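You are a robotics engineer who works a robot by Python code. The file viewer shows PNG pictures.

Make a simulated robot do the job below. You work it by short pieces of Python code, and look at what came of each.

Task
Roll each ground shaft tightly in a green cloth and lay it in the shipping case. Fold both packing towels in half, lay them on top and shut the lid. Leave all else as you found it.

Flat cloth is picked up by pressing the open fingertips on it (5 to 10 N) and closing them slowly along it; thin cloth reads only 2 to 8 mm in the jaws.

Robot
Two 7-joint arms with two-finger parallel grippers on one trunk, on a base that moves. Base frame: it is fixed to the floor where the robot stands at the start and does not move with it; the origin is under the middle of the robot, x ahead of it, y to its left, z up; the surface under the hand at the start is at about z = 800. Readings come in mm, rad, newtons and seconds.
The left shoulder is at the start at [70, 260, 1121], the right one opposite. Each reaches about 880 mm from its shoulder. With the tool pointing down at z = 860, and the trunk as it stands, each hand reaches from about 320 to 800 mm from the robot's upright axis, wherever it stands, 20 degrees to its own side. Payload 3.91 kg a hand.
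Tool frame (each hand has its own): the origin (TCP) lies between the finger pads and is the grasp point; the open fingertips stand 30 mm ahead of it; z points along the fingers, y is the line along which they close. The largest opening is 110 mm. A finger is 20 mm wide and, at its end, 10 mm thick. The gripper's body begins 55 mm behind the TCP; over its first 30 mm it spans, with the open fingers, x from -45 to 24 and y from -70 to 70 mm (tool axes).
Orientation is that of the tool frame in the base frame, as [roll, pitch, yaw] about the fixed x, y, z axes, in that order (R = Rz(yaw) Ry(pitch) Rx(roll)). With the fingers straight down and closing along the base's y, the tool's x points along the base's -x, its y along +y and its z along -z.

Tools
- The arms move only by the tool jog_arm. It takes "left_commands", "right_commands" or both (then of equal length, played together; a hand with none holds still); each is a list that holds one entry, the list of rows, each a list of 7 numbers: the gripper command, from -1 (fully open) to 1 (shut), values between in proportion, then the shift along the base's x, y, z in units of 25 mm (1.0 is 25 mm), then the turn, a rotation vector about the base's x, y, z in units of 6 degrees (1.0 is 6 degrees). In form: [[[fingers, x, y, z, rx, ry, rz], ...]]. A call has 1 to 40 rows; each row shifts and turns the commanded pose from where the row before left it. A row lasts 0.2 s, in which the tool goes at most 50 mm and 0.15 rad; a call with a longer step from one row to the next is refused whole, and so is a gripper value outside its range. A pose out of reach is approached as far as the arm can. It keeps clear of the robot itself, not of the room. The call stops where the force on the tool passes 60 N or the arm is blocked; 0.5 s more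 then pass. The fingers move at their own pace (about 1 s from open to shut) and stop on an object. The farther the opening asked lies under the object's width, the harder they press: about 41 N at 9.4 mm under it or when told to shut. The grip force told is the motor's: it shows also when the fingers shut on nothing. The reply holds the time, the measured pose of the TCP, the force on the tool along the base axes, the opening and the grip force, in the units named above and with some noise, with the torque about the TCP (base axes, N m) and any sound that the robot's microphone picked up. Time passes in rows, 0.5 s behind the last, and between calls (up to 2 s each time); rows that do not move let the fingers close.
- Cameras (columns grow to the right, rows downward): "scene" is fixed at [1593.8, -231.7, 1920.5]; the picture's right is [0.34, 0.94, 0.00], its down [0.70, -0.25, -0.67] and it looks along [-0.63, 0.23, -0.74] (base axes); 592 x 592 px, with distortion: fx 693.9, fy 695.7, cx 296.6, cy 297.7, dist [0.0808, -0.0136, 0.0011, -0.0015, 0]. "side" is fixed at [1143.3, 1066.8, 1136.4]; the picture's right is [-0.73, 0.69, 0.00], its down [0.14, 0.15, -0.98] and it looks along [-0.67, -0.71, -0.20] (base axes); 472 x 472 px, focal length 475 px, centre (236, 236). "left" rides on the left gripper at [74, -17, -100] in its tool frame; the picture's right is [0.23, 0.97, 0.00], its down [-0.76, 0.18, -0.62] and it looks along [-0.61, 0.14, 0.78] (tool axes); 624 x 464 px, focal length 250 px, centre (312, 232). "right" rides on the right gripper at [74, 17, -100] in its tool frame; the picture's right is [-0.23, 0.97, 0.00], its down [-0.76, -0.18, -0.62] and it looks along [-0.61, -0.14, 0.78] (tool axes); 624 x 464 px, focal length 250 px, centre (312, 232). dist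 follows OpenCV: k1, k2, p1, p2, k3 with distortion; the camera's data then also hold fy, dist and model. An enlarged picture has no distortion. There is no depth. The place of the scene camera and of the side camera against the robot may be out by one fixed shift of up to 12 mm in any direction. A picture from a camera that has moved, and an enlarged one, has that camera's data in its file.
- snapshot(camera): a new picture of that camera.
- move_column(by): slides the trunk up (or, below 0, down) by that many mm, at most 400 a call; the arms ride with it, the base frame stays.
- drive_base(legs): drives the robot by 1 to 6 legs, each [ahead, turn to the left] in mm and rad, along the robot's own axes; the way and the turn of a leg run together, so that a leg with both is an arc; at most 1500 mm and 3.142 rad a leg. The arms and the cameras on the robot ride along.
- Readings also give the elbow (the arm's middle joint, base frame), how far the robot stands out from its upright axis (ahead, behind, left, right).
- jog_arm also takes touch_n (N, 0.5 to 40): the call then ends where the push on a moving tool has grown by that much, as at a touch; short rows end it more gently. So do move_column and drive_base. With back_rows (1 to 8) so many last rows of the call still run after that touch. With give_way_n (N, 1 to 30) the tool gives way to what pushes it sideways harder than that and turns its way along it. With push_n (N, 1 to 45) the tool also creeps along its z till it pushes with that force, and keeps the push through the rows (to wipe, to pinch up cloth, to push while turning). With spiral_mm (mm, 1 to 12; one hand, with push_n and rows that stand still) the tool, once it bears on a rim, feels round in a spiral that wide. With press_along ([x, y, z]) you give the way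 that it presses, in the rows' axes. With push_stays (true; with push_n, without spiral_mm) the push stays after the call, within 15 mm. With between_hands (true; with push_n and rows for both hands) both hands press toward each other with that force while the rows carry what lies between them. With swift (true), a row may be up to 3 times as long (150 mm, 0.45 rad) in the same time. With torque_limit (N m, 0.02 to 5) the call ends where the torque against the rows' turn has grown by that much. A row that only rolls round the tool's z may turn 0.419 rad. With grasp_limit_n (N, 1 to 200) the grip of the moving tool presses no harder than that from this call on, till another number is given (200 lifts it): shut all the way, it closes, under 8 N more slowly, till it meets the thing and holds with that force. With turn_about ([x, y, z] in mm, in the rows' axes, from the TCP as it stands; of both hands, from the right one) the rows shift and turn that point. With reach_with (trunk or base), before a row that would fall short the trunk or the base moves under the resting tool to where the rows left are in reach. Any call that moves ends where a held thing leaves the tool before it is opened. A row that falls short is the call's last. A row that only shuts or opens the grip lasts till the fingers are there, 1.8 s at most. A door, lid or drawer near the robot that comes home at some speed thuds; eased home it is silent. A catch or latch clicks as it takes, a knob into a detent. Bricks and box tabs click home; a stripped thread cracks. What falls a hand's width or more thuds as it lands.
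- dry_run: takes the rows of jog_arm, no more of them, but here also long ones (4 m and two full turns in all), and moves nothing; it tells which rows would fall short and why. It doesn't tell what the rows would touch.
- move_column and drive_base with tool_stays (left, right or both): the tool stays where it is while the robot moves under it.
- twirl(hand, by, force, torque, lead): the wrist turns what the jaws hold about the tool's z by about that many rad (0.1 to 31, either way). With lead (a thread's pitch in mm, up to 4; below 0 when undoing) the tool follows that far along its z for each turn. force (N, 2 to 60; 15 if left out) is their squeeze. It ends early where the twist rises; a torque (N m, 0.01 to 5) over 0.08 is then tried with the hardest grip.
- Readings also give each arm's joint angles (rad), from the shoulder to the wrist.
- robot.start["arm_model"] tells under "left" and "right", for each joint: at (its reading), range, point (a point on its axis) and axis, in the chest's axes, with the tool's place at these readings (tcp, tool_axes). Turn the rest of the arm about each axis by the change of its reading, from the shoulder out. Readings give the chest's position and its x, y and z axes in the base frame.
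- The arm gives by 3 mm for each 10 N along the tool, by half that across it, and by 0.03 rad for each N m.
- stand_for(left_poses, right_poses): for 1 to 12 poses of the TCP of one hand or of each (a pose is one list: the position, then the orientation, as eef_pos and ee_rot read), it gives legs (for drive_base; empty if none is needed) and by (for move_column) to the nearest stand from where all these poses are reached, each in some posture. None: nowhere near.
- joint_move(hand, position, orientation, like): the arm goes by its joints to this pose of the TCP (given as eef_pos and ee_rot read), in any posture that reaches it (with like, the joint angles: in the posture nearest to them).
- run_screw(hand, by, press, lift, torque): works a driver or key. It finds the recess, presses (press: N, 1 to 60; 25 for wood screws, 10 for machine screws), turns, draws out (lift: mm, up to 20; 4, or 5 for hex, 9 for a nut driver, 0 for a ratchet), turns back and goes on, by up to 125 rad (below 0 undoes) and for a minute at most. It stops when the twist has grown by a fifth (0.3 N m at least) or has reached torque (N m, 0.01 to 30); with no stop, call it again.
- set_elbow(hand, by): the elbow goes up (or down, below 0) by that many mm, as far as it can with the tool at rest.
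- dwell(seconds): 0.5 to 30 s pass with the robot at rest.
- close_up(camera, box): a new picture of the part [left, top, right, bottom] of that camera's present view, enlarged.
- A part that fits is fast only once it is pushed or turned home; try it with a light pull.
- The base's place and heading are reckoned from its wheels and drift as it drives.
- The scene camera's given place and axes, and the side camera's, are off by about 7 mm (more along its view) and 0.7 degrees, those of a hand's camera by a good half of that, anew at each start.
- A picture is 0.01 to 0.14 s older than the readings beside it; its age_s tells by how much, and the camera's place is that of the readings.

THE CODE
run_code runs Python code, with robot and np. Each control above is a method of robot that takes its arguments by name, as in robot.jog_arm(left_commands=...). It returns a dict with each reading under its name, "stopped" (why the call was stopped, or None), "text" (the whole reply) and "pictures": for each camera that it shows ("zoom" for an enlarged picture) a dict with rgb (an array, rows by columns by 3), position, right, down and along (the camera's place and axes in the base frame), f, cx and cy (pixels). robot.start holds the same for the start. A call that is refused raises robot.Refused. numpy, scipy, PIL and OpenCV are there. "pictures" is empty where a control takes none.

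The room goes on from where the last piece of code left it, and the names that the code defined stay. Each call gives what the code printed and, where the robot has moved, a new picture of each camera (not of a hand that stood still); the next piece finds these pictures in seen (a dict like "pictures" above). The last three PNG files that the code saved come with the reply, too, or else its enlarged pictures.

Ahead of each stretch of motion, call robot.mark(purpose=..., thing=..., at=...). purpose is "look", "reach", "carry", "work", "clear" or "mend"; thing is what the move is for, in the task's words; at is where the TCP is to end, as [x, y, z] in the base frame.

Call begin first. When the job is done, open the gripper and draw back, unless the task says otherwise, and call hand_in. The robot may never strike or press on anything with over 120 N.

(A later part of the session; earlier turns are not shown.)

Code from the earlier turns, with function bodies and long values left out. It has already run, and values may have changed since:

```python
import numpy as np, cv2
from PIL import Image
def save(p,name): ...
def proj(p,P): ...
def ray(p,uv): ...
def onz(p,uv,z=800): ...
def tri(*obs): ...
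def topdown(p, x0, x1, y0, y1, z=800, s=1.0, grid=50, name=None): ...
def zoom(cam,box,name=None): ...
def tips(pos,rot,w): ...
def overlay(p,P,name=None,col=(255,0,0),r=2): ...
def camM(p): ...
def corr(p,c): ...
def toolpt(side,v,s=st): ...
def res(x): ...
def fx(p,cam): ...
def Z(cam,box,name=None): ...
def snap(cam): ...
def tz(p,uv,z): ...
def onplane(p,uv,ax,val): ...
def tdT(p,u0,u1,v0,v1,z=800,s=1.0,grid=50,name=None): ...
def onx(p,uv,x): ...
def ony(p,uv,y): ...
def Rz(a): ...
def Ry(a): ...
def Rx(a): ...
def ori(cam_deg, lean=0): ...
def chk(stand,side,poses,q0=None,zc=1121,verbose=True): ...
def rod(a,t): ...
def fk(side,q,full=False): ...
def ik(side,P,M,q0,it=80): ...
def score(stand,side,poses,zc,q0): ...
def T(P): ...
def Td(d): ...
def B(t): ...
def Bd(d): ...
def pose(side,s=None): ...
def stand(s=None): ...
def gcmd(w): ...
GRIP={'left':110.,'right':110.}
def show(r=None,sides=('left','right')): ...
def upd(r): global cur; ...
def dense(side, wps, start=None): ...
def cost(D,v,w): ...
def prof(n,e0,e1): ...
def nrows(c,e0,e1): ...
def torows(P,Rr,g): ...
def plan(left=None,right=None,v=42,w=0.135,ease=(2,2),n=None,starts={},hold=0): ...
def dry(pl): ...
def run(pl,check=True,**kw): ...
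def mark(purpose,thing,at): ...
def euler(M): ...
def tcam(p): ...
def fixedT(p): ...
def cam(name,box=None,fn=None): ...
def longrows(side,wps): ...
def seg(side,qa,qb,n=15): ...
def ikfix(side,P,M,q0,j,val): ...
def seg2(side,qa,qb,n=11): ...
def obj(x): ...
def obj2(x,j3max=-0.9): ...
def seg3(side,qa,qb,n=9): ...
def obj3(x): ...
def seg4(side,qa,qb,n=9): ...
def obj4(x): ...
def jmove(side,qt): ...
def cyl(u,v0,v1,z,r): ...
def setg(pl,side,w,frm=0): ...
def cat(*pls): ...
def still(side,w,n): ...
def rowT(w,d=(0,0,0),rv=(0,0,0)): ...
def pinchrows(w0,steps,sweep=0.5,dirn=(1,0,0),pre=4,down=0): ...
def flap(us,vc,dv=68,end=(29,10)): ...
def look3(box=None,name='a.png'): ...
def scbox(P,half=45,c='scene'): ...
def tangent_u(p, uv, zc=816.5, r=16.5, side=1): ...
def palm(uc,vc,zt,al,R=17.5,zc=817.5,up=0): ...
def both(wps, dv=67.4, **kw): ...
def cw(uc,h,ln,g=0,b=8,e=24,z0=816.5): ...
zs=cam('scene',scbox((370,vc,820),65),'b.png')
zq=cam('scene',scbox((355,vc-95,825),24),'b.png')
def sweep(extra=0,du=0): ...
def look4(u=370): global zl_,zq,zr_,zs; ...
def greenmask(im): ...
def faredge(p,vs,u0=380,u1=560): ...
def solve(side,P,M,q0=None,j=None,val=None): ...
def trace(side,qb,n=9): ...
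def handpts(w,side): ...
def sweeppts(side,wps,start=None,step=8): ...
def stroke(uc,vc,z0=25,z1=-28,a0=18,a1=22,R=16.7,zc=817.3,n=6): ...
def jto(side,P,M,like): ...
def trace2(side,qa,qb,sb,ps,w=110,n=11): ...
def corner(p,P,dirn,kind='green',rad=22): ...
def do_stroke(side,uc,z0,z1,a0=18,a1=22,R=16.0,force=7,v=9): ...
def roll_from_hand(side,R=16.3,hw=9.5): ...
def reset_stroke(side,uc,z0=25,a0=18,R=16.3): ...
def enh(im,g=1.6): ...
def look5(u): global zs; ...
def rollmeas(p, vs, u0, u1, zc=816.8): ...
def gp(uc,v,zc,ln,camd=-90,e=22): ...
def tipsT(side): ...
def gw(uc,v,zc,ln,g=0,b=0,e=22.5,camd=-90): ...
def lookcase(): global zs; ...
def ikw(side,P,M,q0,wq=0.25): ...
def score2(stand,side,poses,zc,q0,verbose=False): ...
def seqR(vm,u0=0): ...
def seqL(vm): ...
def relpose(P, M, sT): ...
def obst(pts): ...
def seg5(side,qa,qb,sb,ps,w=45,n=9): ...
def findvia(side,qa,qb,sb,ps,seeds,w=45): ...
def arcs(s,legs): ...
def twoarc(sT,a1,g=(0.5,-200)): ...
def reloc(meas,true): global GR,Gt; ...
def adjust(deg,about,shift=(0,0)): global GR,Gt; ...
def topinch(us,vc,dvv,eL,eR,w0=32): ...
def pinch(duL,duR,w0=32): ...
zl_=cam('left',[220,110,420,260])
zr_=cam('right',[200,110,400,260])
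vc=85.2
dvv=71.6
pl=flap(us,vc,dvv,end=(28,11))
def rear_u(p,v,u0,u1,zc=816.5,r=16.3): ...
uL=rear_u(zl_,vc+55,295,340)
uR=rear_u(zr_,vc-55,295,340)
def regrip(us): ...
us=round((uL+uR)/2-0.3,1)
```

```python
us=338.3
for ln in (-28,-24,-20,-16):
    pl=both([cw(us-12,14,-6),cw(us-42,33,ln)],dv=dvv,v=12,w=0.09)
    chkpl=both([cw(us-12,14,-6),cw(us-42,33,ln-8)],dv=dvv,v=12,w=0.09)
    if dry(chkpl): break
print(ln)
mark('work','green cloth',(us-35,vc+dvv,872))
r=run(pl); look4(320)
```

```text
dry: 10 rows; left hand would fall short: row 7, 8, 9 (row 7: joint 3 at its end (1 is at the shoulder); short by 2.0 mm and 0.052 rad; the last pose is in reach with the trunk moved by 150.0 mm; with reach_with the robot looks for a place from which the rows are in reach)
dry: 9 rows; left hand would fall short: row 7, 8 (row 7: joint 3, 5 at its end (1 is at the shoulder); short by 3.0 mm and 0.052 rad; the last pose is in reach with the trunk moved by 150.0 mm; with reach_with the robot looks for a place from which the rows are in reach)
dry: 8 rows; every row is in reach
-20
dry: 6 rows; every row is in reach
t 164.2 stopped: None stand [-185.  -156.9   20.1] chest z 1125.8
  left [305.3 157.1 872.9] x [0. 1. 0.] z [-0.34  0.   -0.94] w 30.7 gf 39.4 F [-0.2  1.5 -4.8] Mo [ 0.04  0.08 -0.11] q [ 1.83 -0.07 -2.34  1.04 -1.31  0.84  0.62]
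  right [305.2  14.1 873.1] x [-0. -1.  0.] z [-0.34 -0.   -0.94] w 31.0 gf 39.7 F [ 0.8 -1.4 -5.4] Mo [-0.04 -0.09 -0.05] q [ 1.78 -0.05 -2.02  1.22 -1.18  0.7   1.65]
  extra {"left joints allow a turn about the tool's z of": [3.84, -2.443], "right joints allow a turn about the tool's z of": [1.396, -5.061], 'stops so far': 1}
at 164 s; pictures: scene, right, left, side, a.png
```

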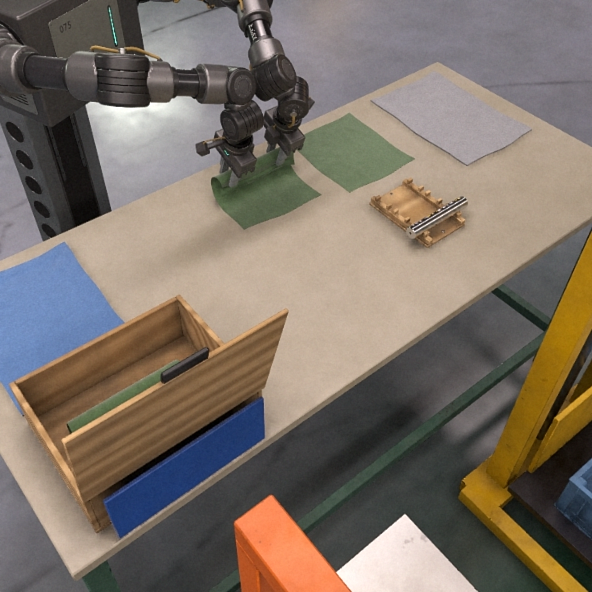

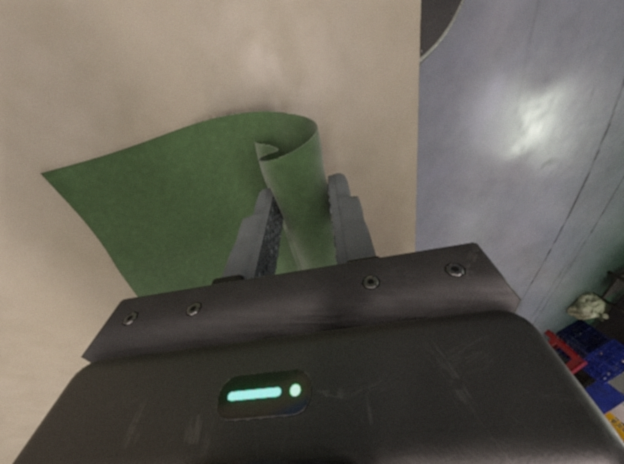

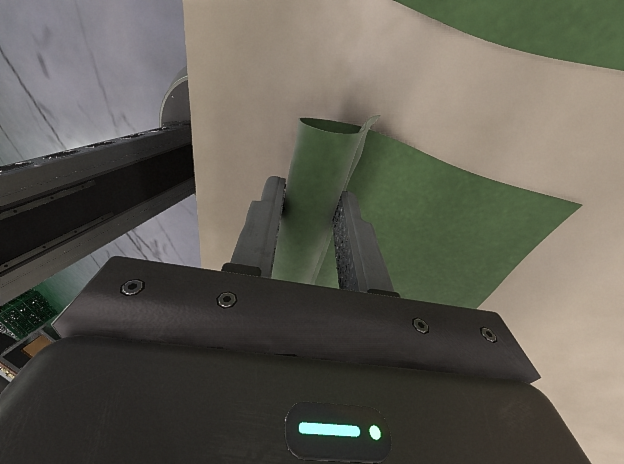

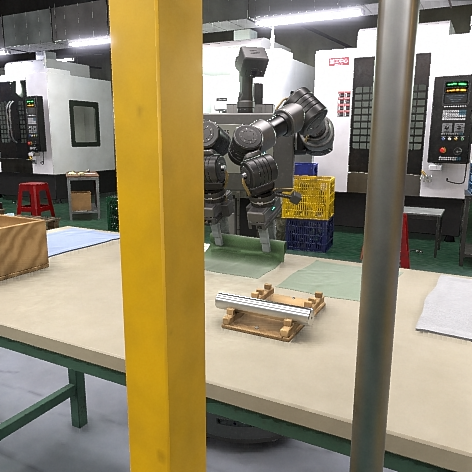

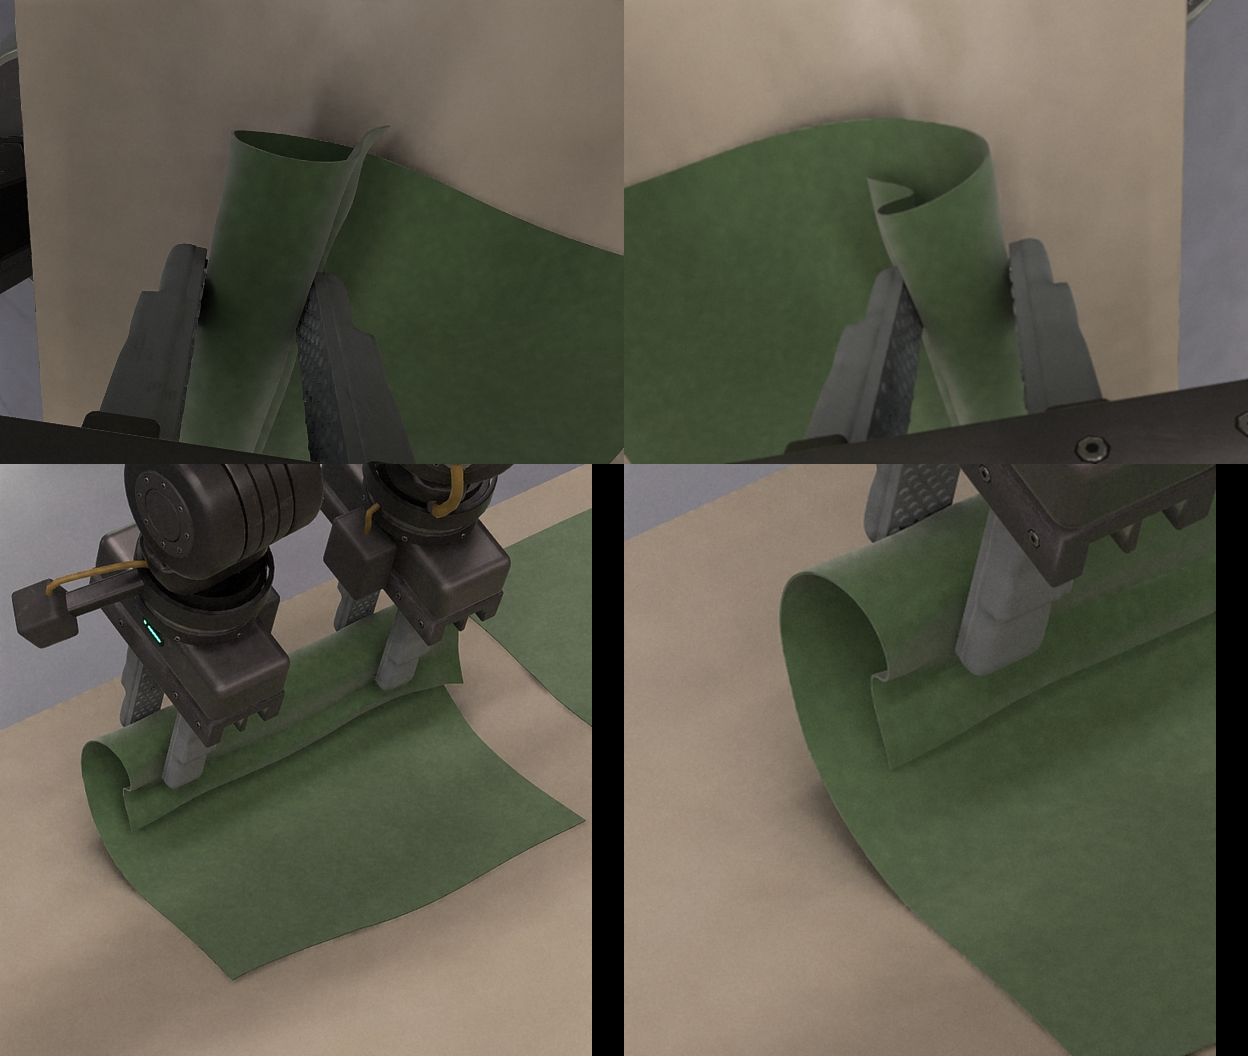

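```python
import inspect
print(vc,dvv,us)
show()
```

```text
85.2 71.6 338.3
t 164.2 stopped: None stand [-185.  -156.9   20.1] chest z 1125.8
  left [305.3 157.1 872.9] x [0. 1. 0.] z [-0.34  0.   -0.94] w 30.7 gf 39.4 F [-0.2  1.5 -4.8] Mo [ 0.04  0.08 -0.11] q [ 1.83 -0.07 -2.34  1.04 -1.31  0.84  0.62]
  right [305.2  14.1 873.1] x [-0. -1.  0.] z [-0.34 -0.   -0.94] w 31.0 gf 39.7 F [ 0.8 -1.4 -5.4] Mo [-0.04 -0.09 -0.05] q [ 1.78 -0.05 -2.02  1.22 -1.18  0.7   1.65]
  extra {"left joints allow a turn about the tool's z of": [3.84, -2.443], "right joints allow a turn about the tool's z of": [1.396, -5.061], 'stops so far': 1}
at 164 s; pictures: none, as the robot has not moved
```

```python
look5(300)
Image.open('a.png').save('b.png')
look4(310)
```

```text
at 164 s; pictures: b.png, a.png
```

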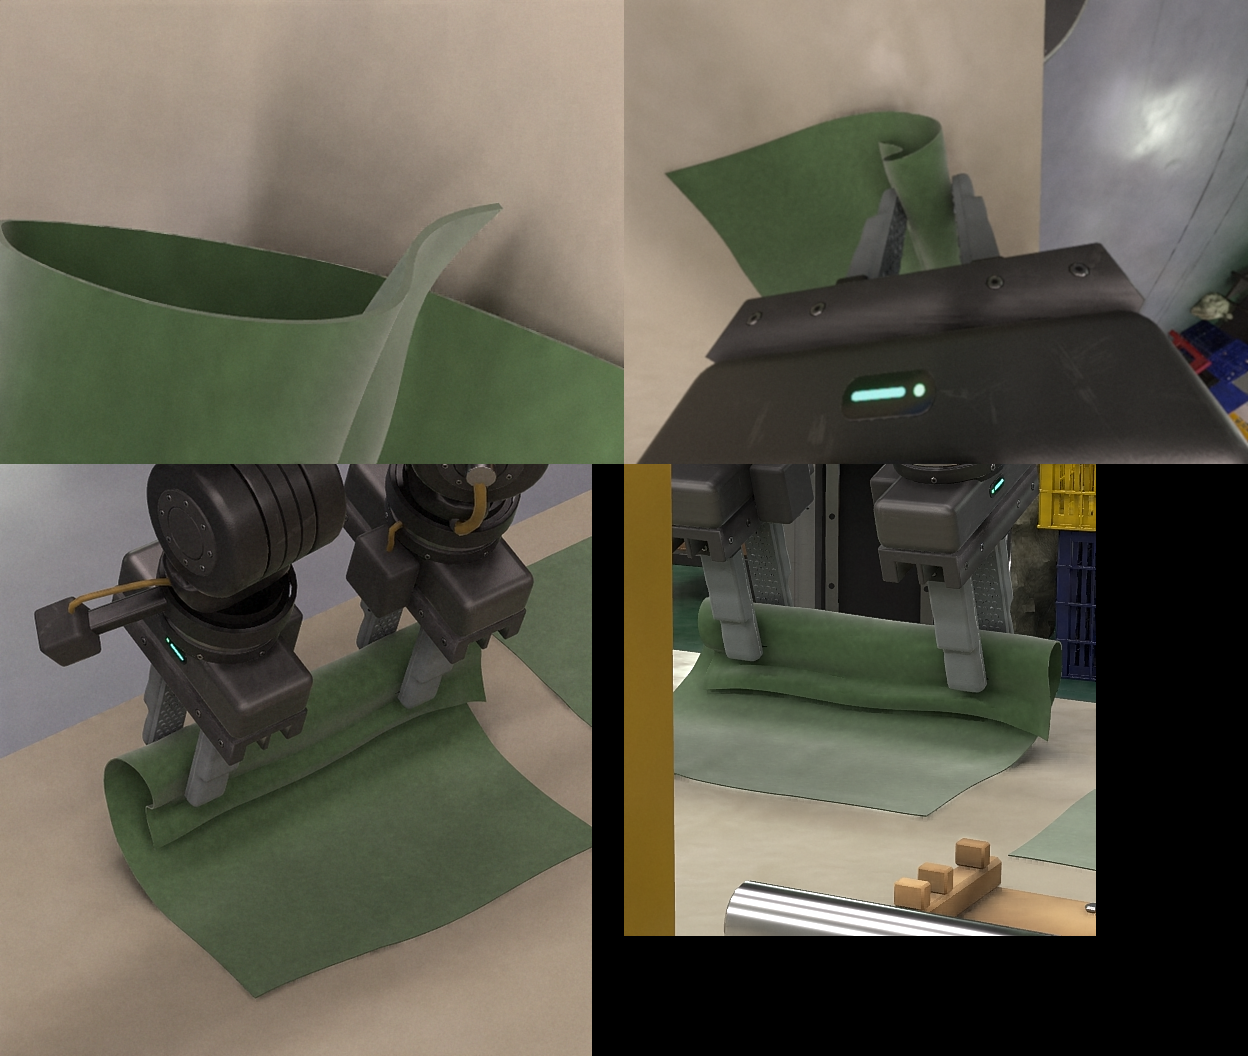

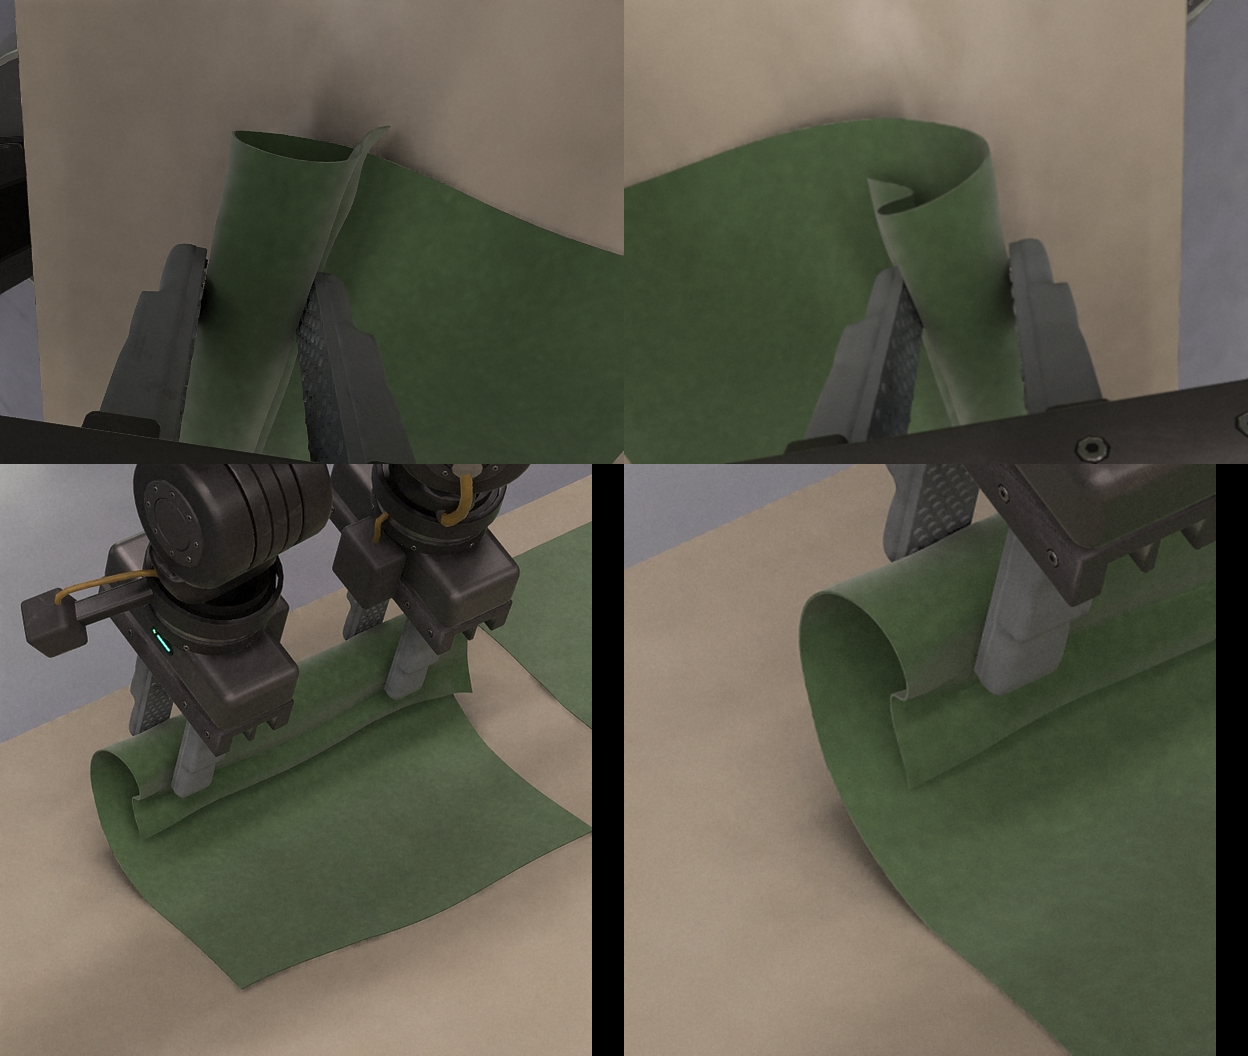

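```python
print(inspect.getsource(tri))
s_=cam('side',scbox((310,vc,825),45,'side'))
s2=cam('scene',scbox((310,vc,825),50))
im=np.zeros((592,592+472,3),np.uint8);im[:,:592]=s2['rgb'];im[:472,592:]=s_['rgb']
Image.fromarray(im).resize((1596,888),Image.LANCZOS).save('a.png')
print(tri([(zr_,(867-624,179)),(zq,(912-624,786-464))]) if True else '')
```

```text
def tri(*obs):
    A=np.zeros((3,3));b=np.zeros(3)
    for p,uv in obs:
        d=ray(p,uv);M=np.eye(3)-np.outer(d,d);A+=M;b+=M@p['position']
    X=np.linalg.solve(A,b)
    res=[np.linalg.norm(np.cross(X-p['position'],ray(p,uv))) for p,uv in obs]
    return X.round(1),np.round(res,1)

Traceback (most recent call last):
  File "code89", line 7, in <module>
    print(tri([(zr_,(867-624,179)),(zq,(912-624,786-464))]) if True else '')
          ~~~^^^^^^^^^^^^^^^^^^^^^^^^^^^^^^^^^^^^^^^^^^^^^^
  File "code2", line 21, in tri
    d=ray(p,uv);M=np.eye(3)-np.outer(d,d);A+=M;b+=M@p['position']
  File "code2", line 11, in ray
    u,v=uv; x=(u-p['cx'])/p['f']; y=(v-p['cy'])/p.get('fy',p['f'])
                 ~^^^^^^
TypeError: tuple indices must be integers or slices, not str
at 164 s; pictures: a.png
```

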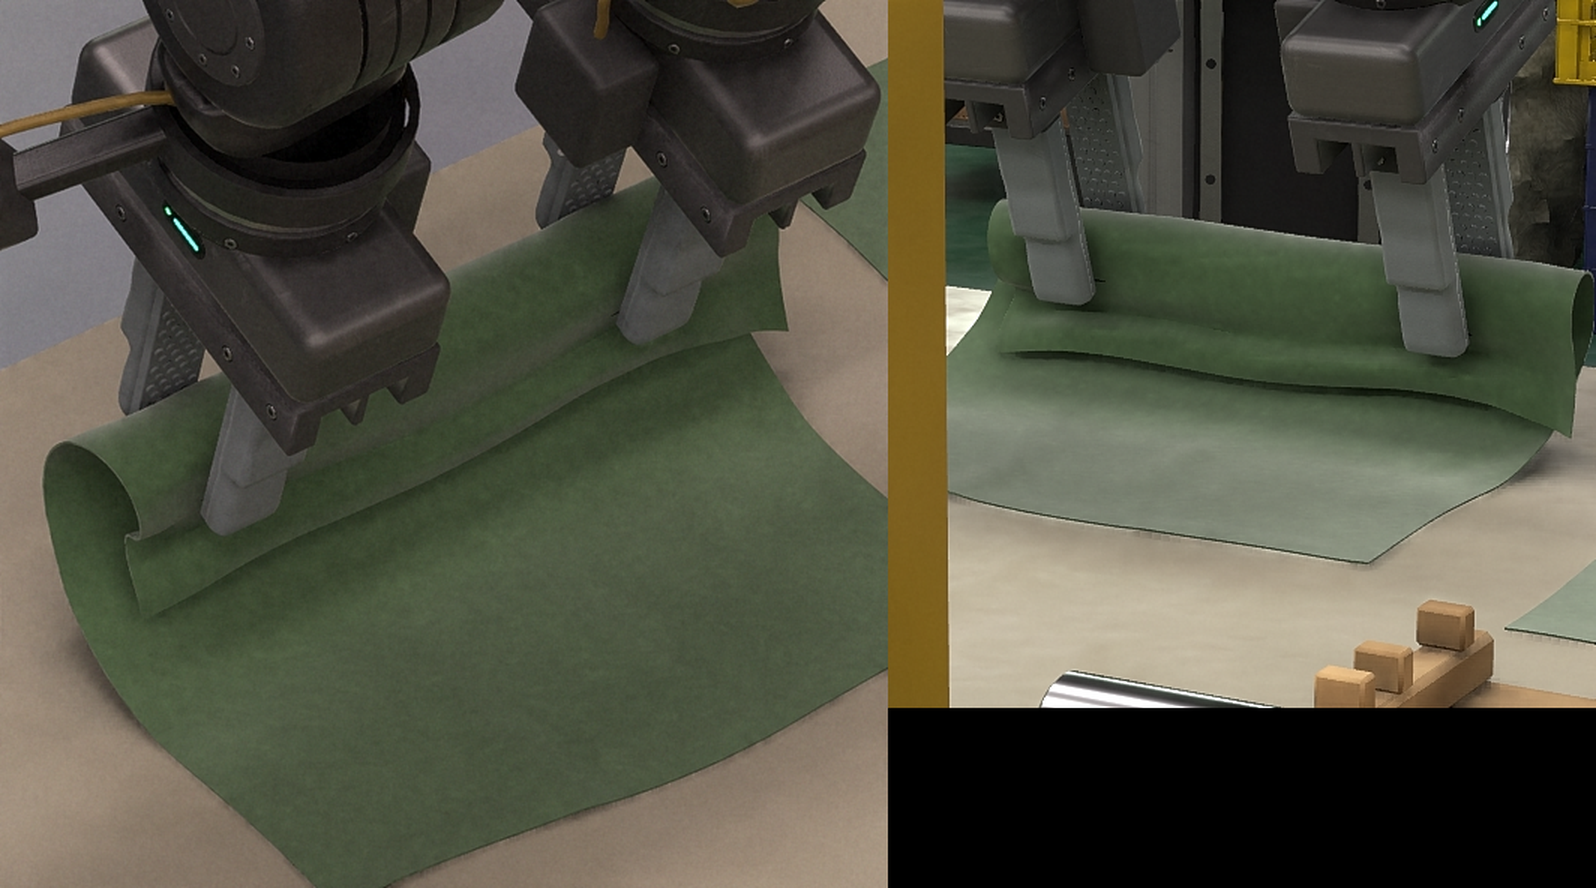

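```python
print('right corner',tri((zr_,(867-624,179)),(zq,(912-624,786-464)),(s2,(143/1.5,617/1.5)),(s_,(997/1.5-592,351/1.5))))
print('left corner',tri((zl_,(390,127)),(s2,(789/1.5,331/1.5)),(s_,(1572/1.5-592,437/1.5))))
# edge points in side view: intersect with the scene view's edge
sc_edge=[(143,617),(240,563),(350,515),(450,468),(550,410),(650,360),(720,335),(789,331)]
sd_edge=[(997,351),(1060,352),(1150,360),(1250,379),(1350,388),(1430,392),(1500,408),(1572,437)]
se=np.array(sc_edge)/1.5
dense_=np.stack([np.interp(np.linspace(0,7,200),np.arange(8),se[:,k]) for k in range(2)],1)
for x,y in sd_edge:
    best=min(((tri((s_,(x/1.5-592,y/1.5)),(s2,tuple(q)))) for q in dense_),key=lambda t:t[1].sum())
    print(best)
print('far corners',onz(zs,(243,990-464),801),onz(s_,(1369/1.5-592,563/1.5),801))
```

```text
right corner (array([308.1, -17. , 813.8]), array([1. , 0.4, 0.8, 0.3]))
left corner (array([314.9, 206. , 812.6]), array([1.1, 0.3, 1.2]))
(array([307.2, -17.3, 813.3]), array([0.1, 0.1]))
(array([307.8,   9. , 816.1]), array([0.1, 0.1]))
(array([312. ,  47.8, 819. ]), array([0.1, 0.1]))
(array([309.3,  85.5, 816.1]), array([0., 0.]))
(array([306.8, 122.5, 817. ]), array([0., 0.]))
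(array([309.4, 153.6, 820.2]), array([0.1, 0.1]))
(array([309.1, 179. , 817.7]), array([0., 0.]))
(array([314.2, 206.8, 812.1]), array([0.5, 0.5]))
far corners [426.49055349 -37.17551748 801.        ] [439.26737274 192.58490919 801.        ]
at 164 s; pictures: none, as the robot has not moved
```

```python
mark('work','green cloth',(356,vc+dvv,843))
pl=both([cw(303,23,-20),cw(319,16,-19),cw(335,11,-17),cw(347,6.5,-15),cw(352,3,-15,b=0)],dv=dvv,v=9,w=0.09)
print(len(pl['left_commands'][0]))
r=run(pl)
look5(350)
Image.open('a.png').save('b.png')
look4(350)
```

```text
9
dry: 9 rows; every row is in reach
t 166.8 stopped: None stand [-185.  -156.9   20.1] chest z 1124.4
  left [356.8 156.4 841.7] x [-0.01  1.    0.  ] z [-0.26  0.   -0.97] w 30.7 gf 38.8 F [-0.3  1.3 -4.5] Mo [ 0.03  0.04 -0.12] q [ 1.72 -0.22 -2.56  0.7  -1.2   1.    0.56]
  right [357.7  13.6 842.7] x [ 0.01 -1.    0.  ] z [-0.26 -0.   -0.96] w 31.0 gf 39.6 F [ 0.4 -1.3 -5.4] Mo [-0.02 -0.09  0.06] q [ 1.75 -0.12 -2.18  1.02 -1.11  0.74  1.53]
  extra {"left joints allow a turn about the tool's z of": [3.491, 0.0], "right joints allow a turn about the tool's z of": [0.0, -4.887], 'stops so far': 1}
at 167 s; pictures: scene, right, left, side, b.png, a.png
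```

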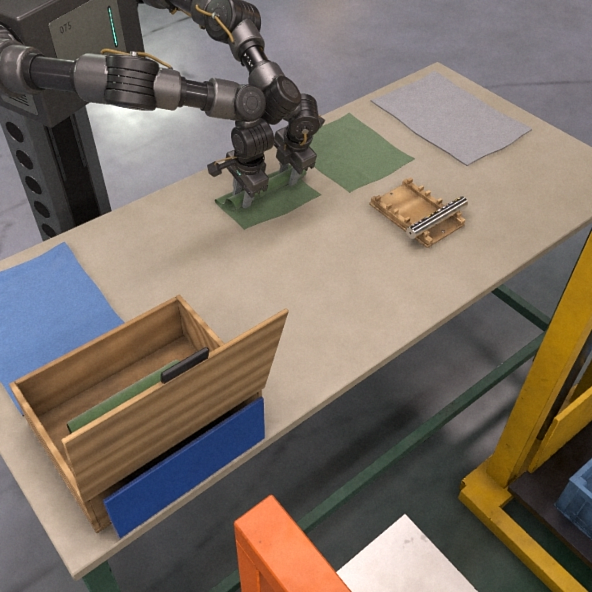

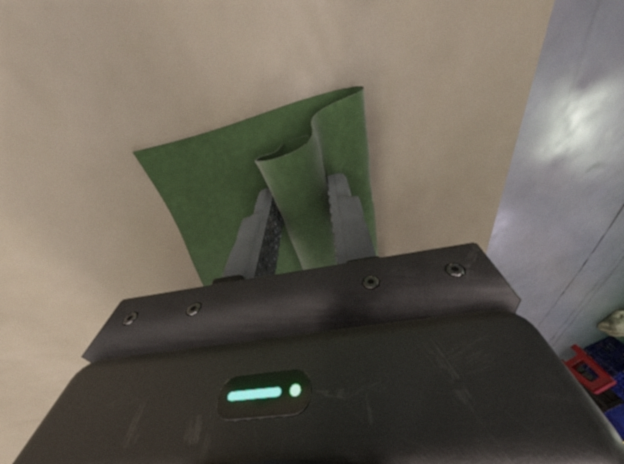

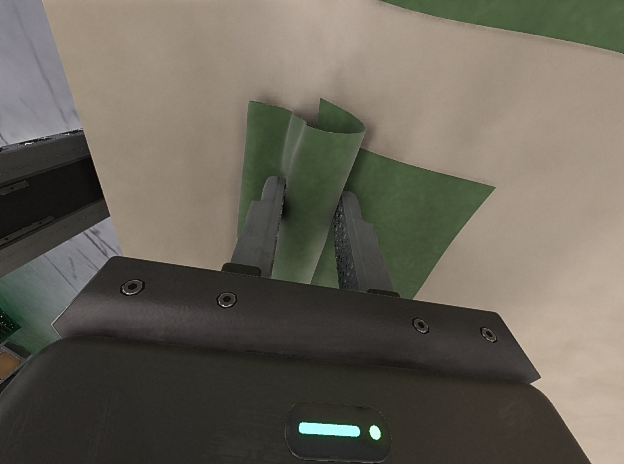

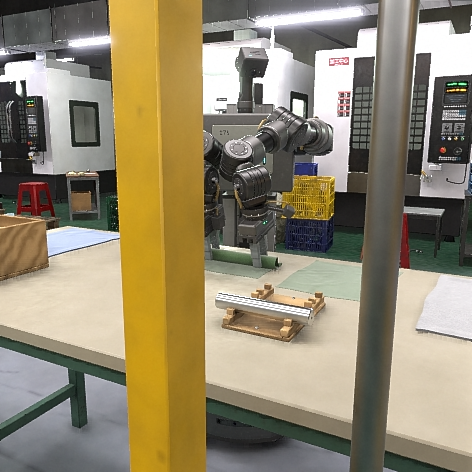

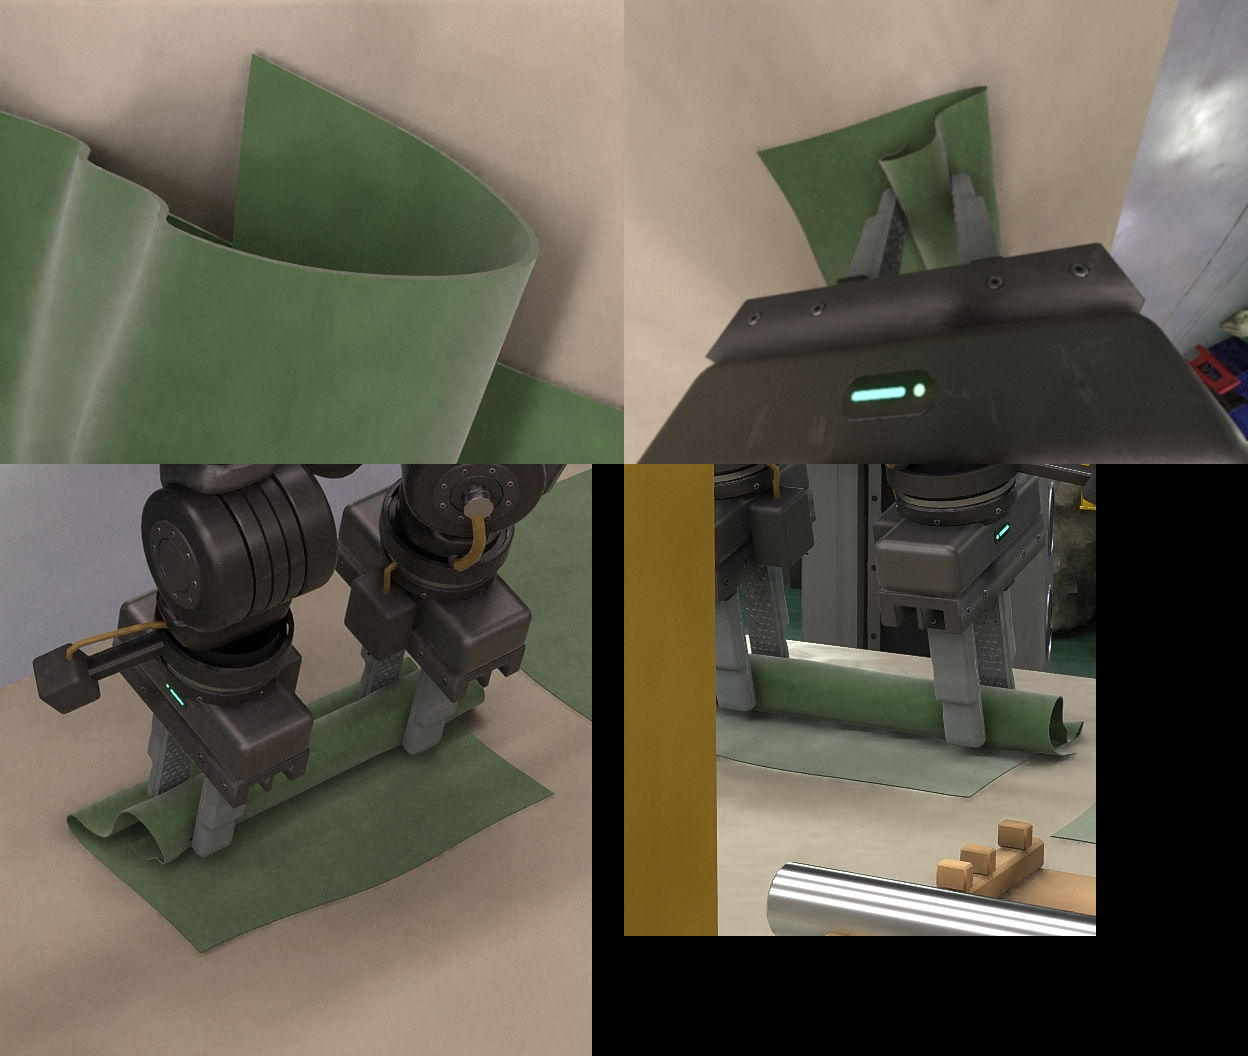

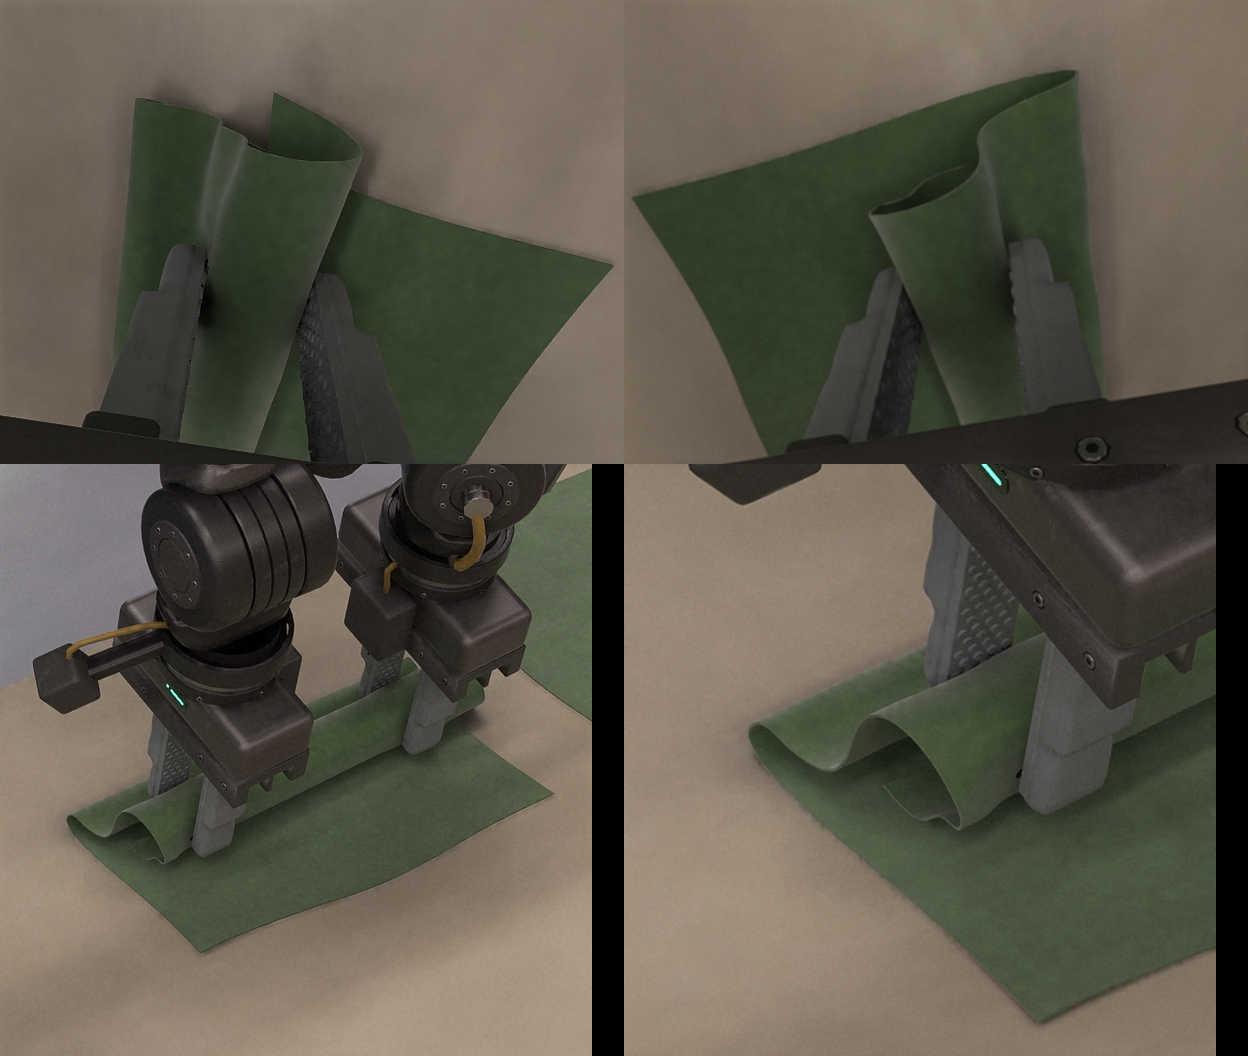

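```python
print('tail R',tri((zr_,(968-624,166)),(zq,(883-624,785-464))))
print('tail L',onz(zl_,(274,93),803))
print('loop R',tri((zr_,(1077-624,71)),(zq,(749-624,731-464))))
print('loop L',onz(zl_,(136,99),808))
print('far',onz(zs,(203,952-464),801),onz(zs,(553,794-464),801), onz(zl_,(613,266),801),onz(zr_,(632-624,198),801))
```

```text
tail R (array([337. , -18.8, 806.6]), array([1.4, 1.4]))
tail L [339.44290554 207.12999565 803.        ]
loop R (array([300.7, -34. , 807. ]), array([1.1, 1.1]))
loop L [303.92397825 196.27323148 808.        ]
far [425.70815095 -36.05813655 801.        ] [439.95198206 191.13674186 801.        ] [440.28010156 192.0701913  801.        ] [426.61221423 -34.60074694 801.        ]
at 167 s; pictures: none, as the robot has not moved
```

```python
mark('work','green cloth',(330,vc+dvv,842))
pl=both([cw(338,3,-17),cw(322,3,-19,b=0)],dv=dvv,v=8,w=0.09)
r=run(pl)
look4(325)
```

```text
dry: 6 rows; every row is in reach
t 169.0 stopped: None stand [-185.  -156.9   20.1] chest z 1125.2
  left [329.9 156.5 842.8] x [-0.  1. -0.] z [-0.32 -0.   -0.95] w 30.7 gf 39.3 F [ 1.4 -0.3 -5.7] Mo [ 0.03 -0.    0.03] q [ 1.75 -0.18 -2.5   0.84 -1.23  0.96  0.58]
  right [329.7  13.4 841.9] x [-0. -1. -0.] z [-0.33  0.   -0.95] w 31.0 gf 39.4 F [-1.   0.7 -4.3] Mo [ 0.06 -0.03  0.14] q [ 1.74 -0.08 -2.11  1.1  -1.13  0.72  1.58]
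  extra {"left joints allow a turn about the tool's z of": [3.665, -0.524], "right joints allow a turn about the tool's z of": [0.524, -5.061], 'stops so far': 1}
at 170 s; pictures: scene, right, left, side, a.png
```

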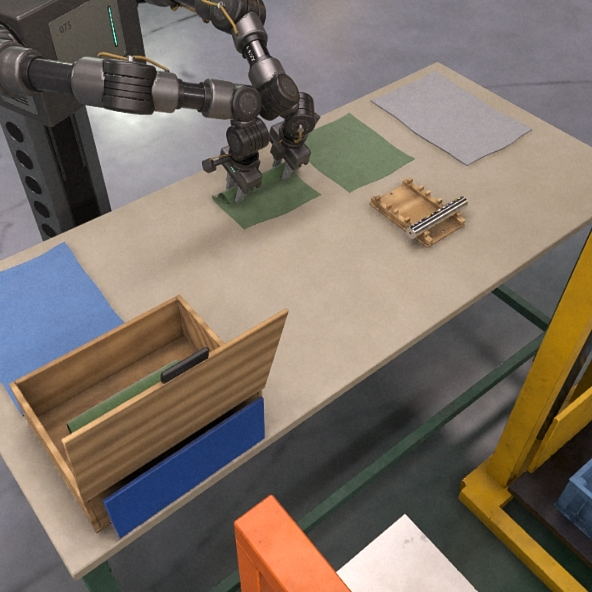

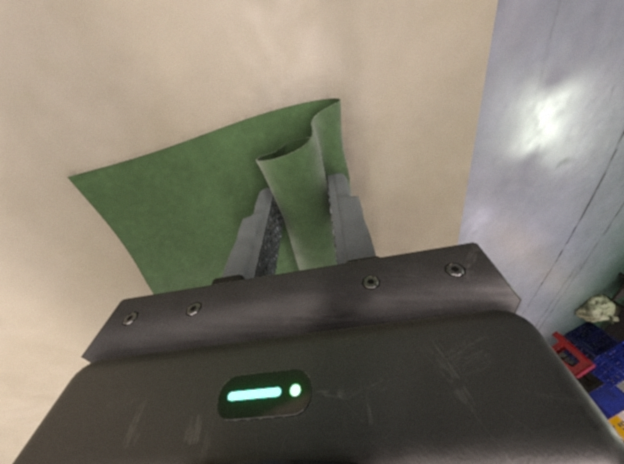

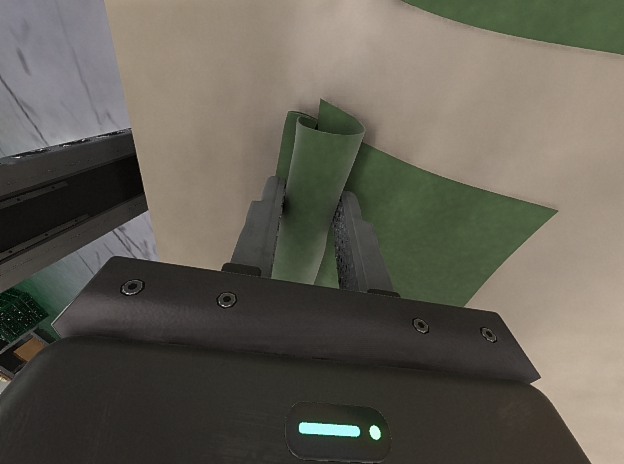

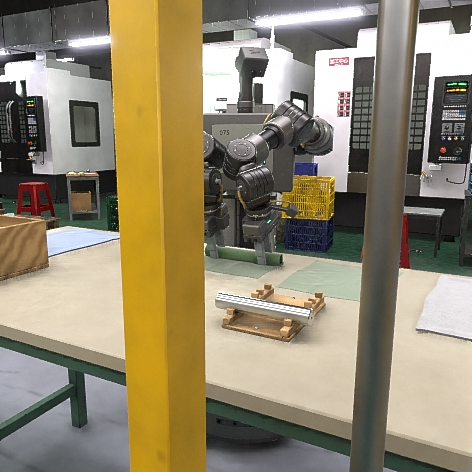

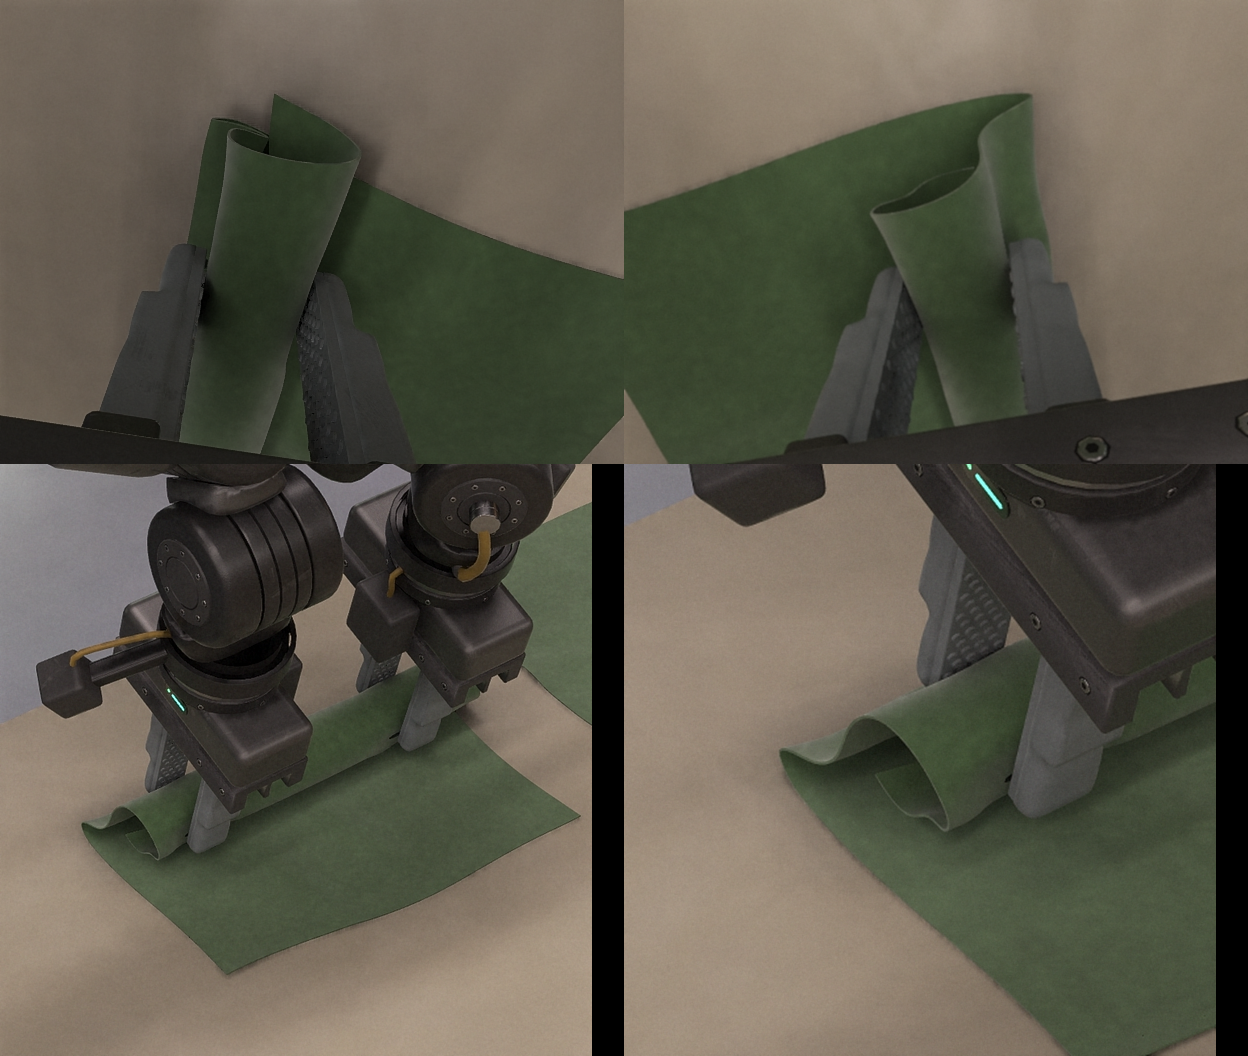

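```python
mark('work','green cloth',(288,vc+dvv,842))
pl=both([cw(280,3,-19,b=0)],dv=dvv,v=9,w=0.09)
r=run(pl)
look4(290)
p=cam('scene',scbox((400,vc,801),70),'c.png')
```

```text
dry: 7 rows; every row is in reach
t 171.7 stopped: None stand [-185.  -156.9   20.1] chest z 1125.2
  left [287.3 156.4 843. ] x [-0.  1.  0.] z [-0.33  0.   -0.94] w 30.7 gf 39.3 F [ 1.3  0.2 -5.4] Mo [-0.05 -0.04 -0.01] q [ 1.8  -0.   -2.27  1.17 -1.26  0.71  0.73]
  right [287.4  13.2 841.8] x [-0. -1. -0.] z [-0.33  0.   -0.95] w 31.0 gf 39.5 F [-0.9  0.2 -4.7] Mo [0.08 0.02 0.17] q [ 1.73 -0.03 -2.    1.3  -1.14  0.59  1.72]
  extra {"left joints allow a turn about the tool's z of": [3.84, -2.269], "right joints allow a turn about the tool's z of": [1.396, -5.061], 'stops so far': 1}
at 173 s; pictures: scene, right, left, side, a.png, c.png
```

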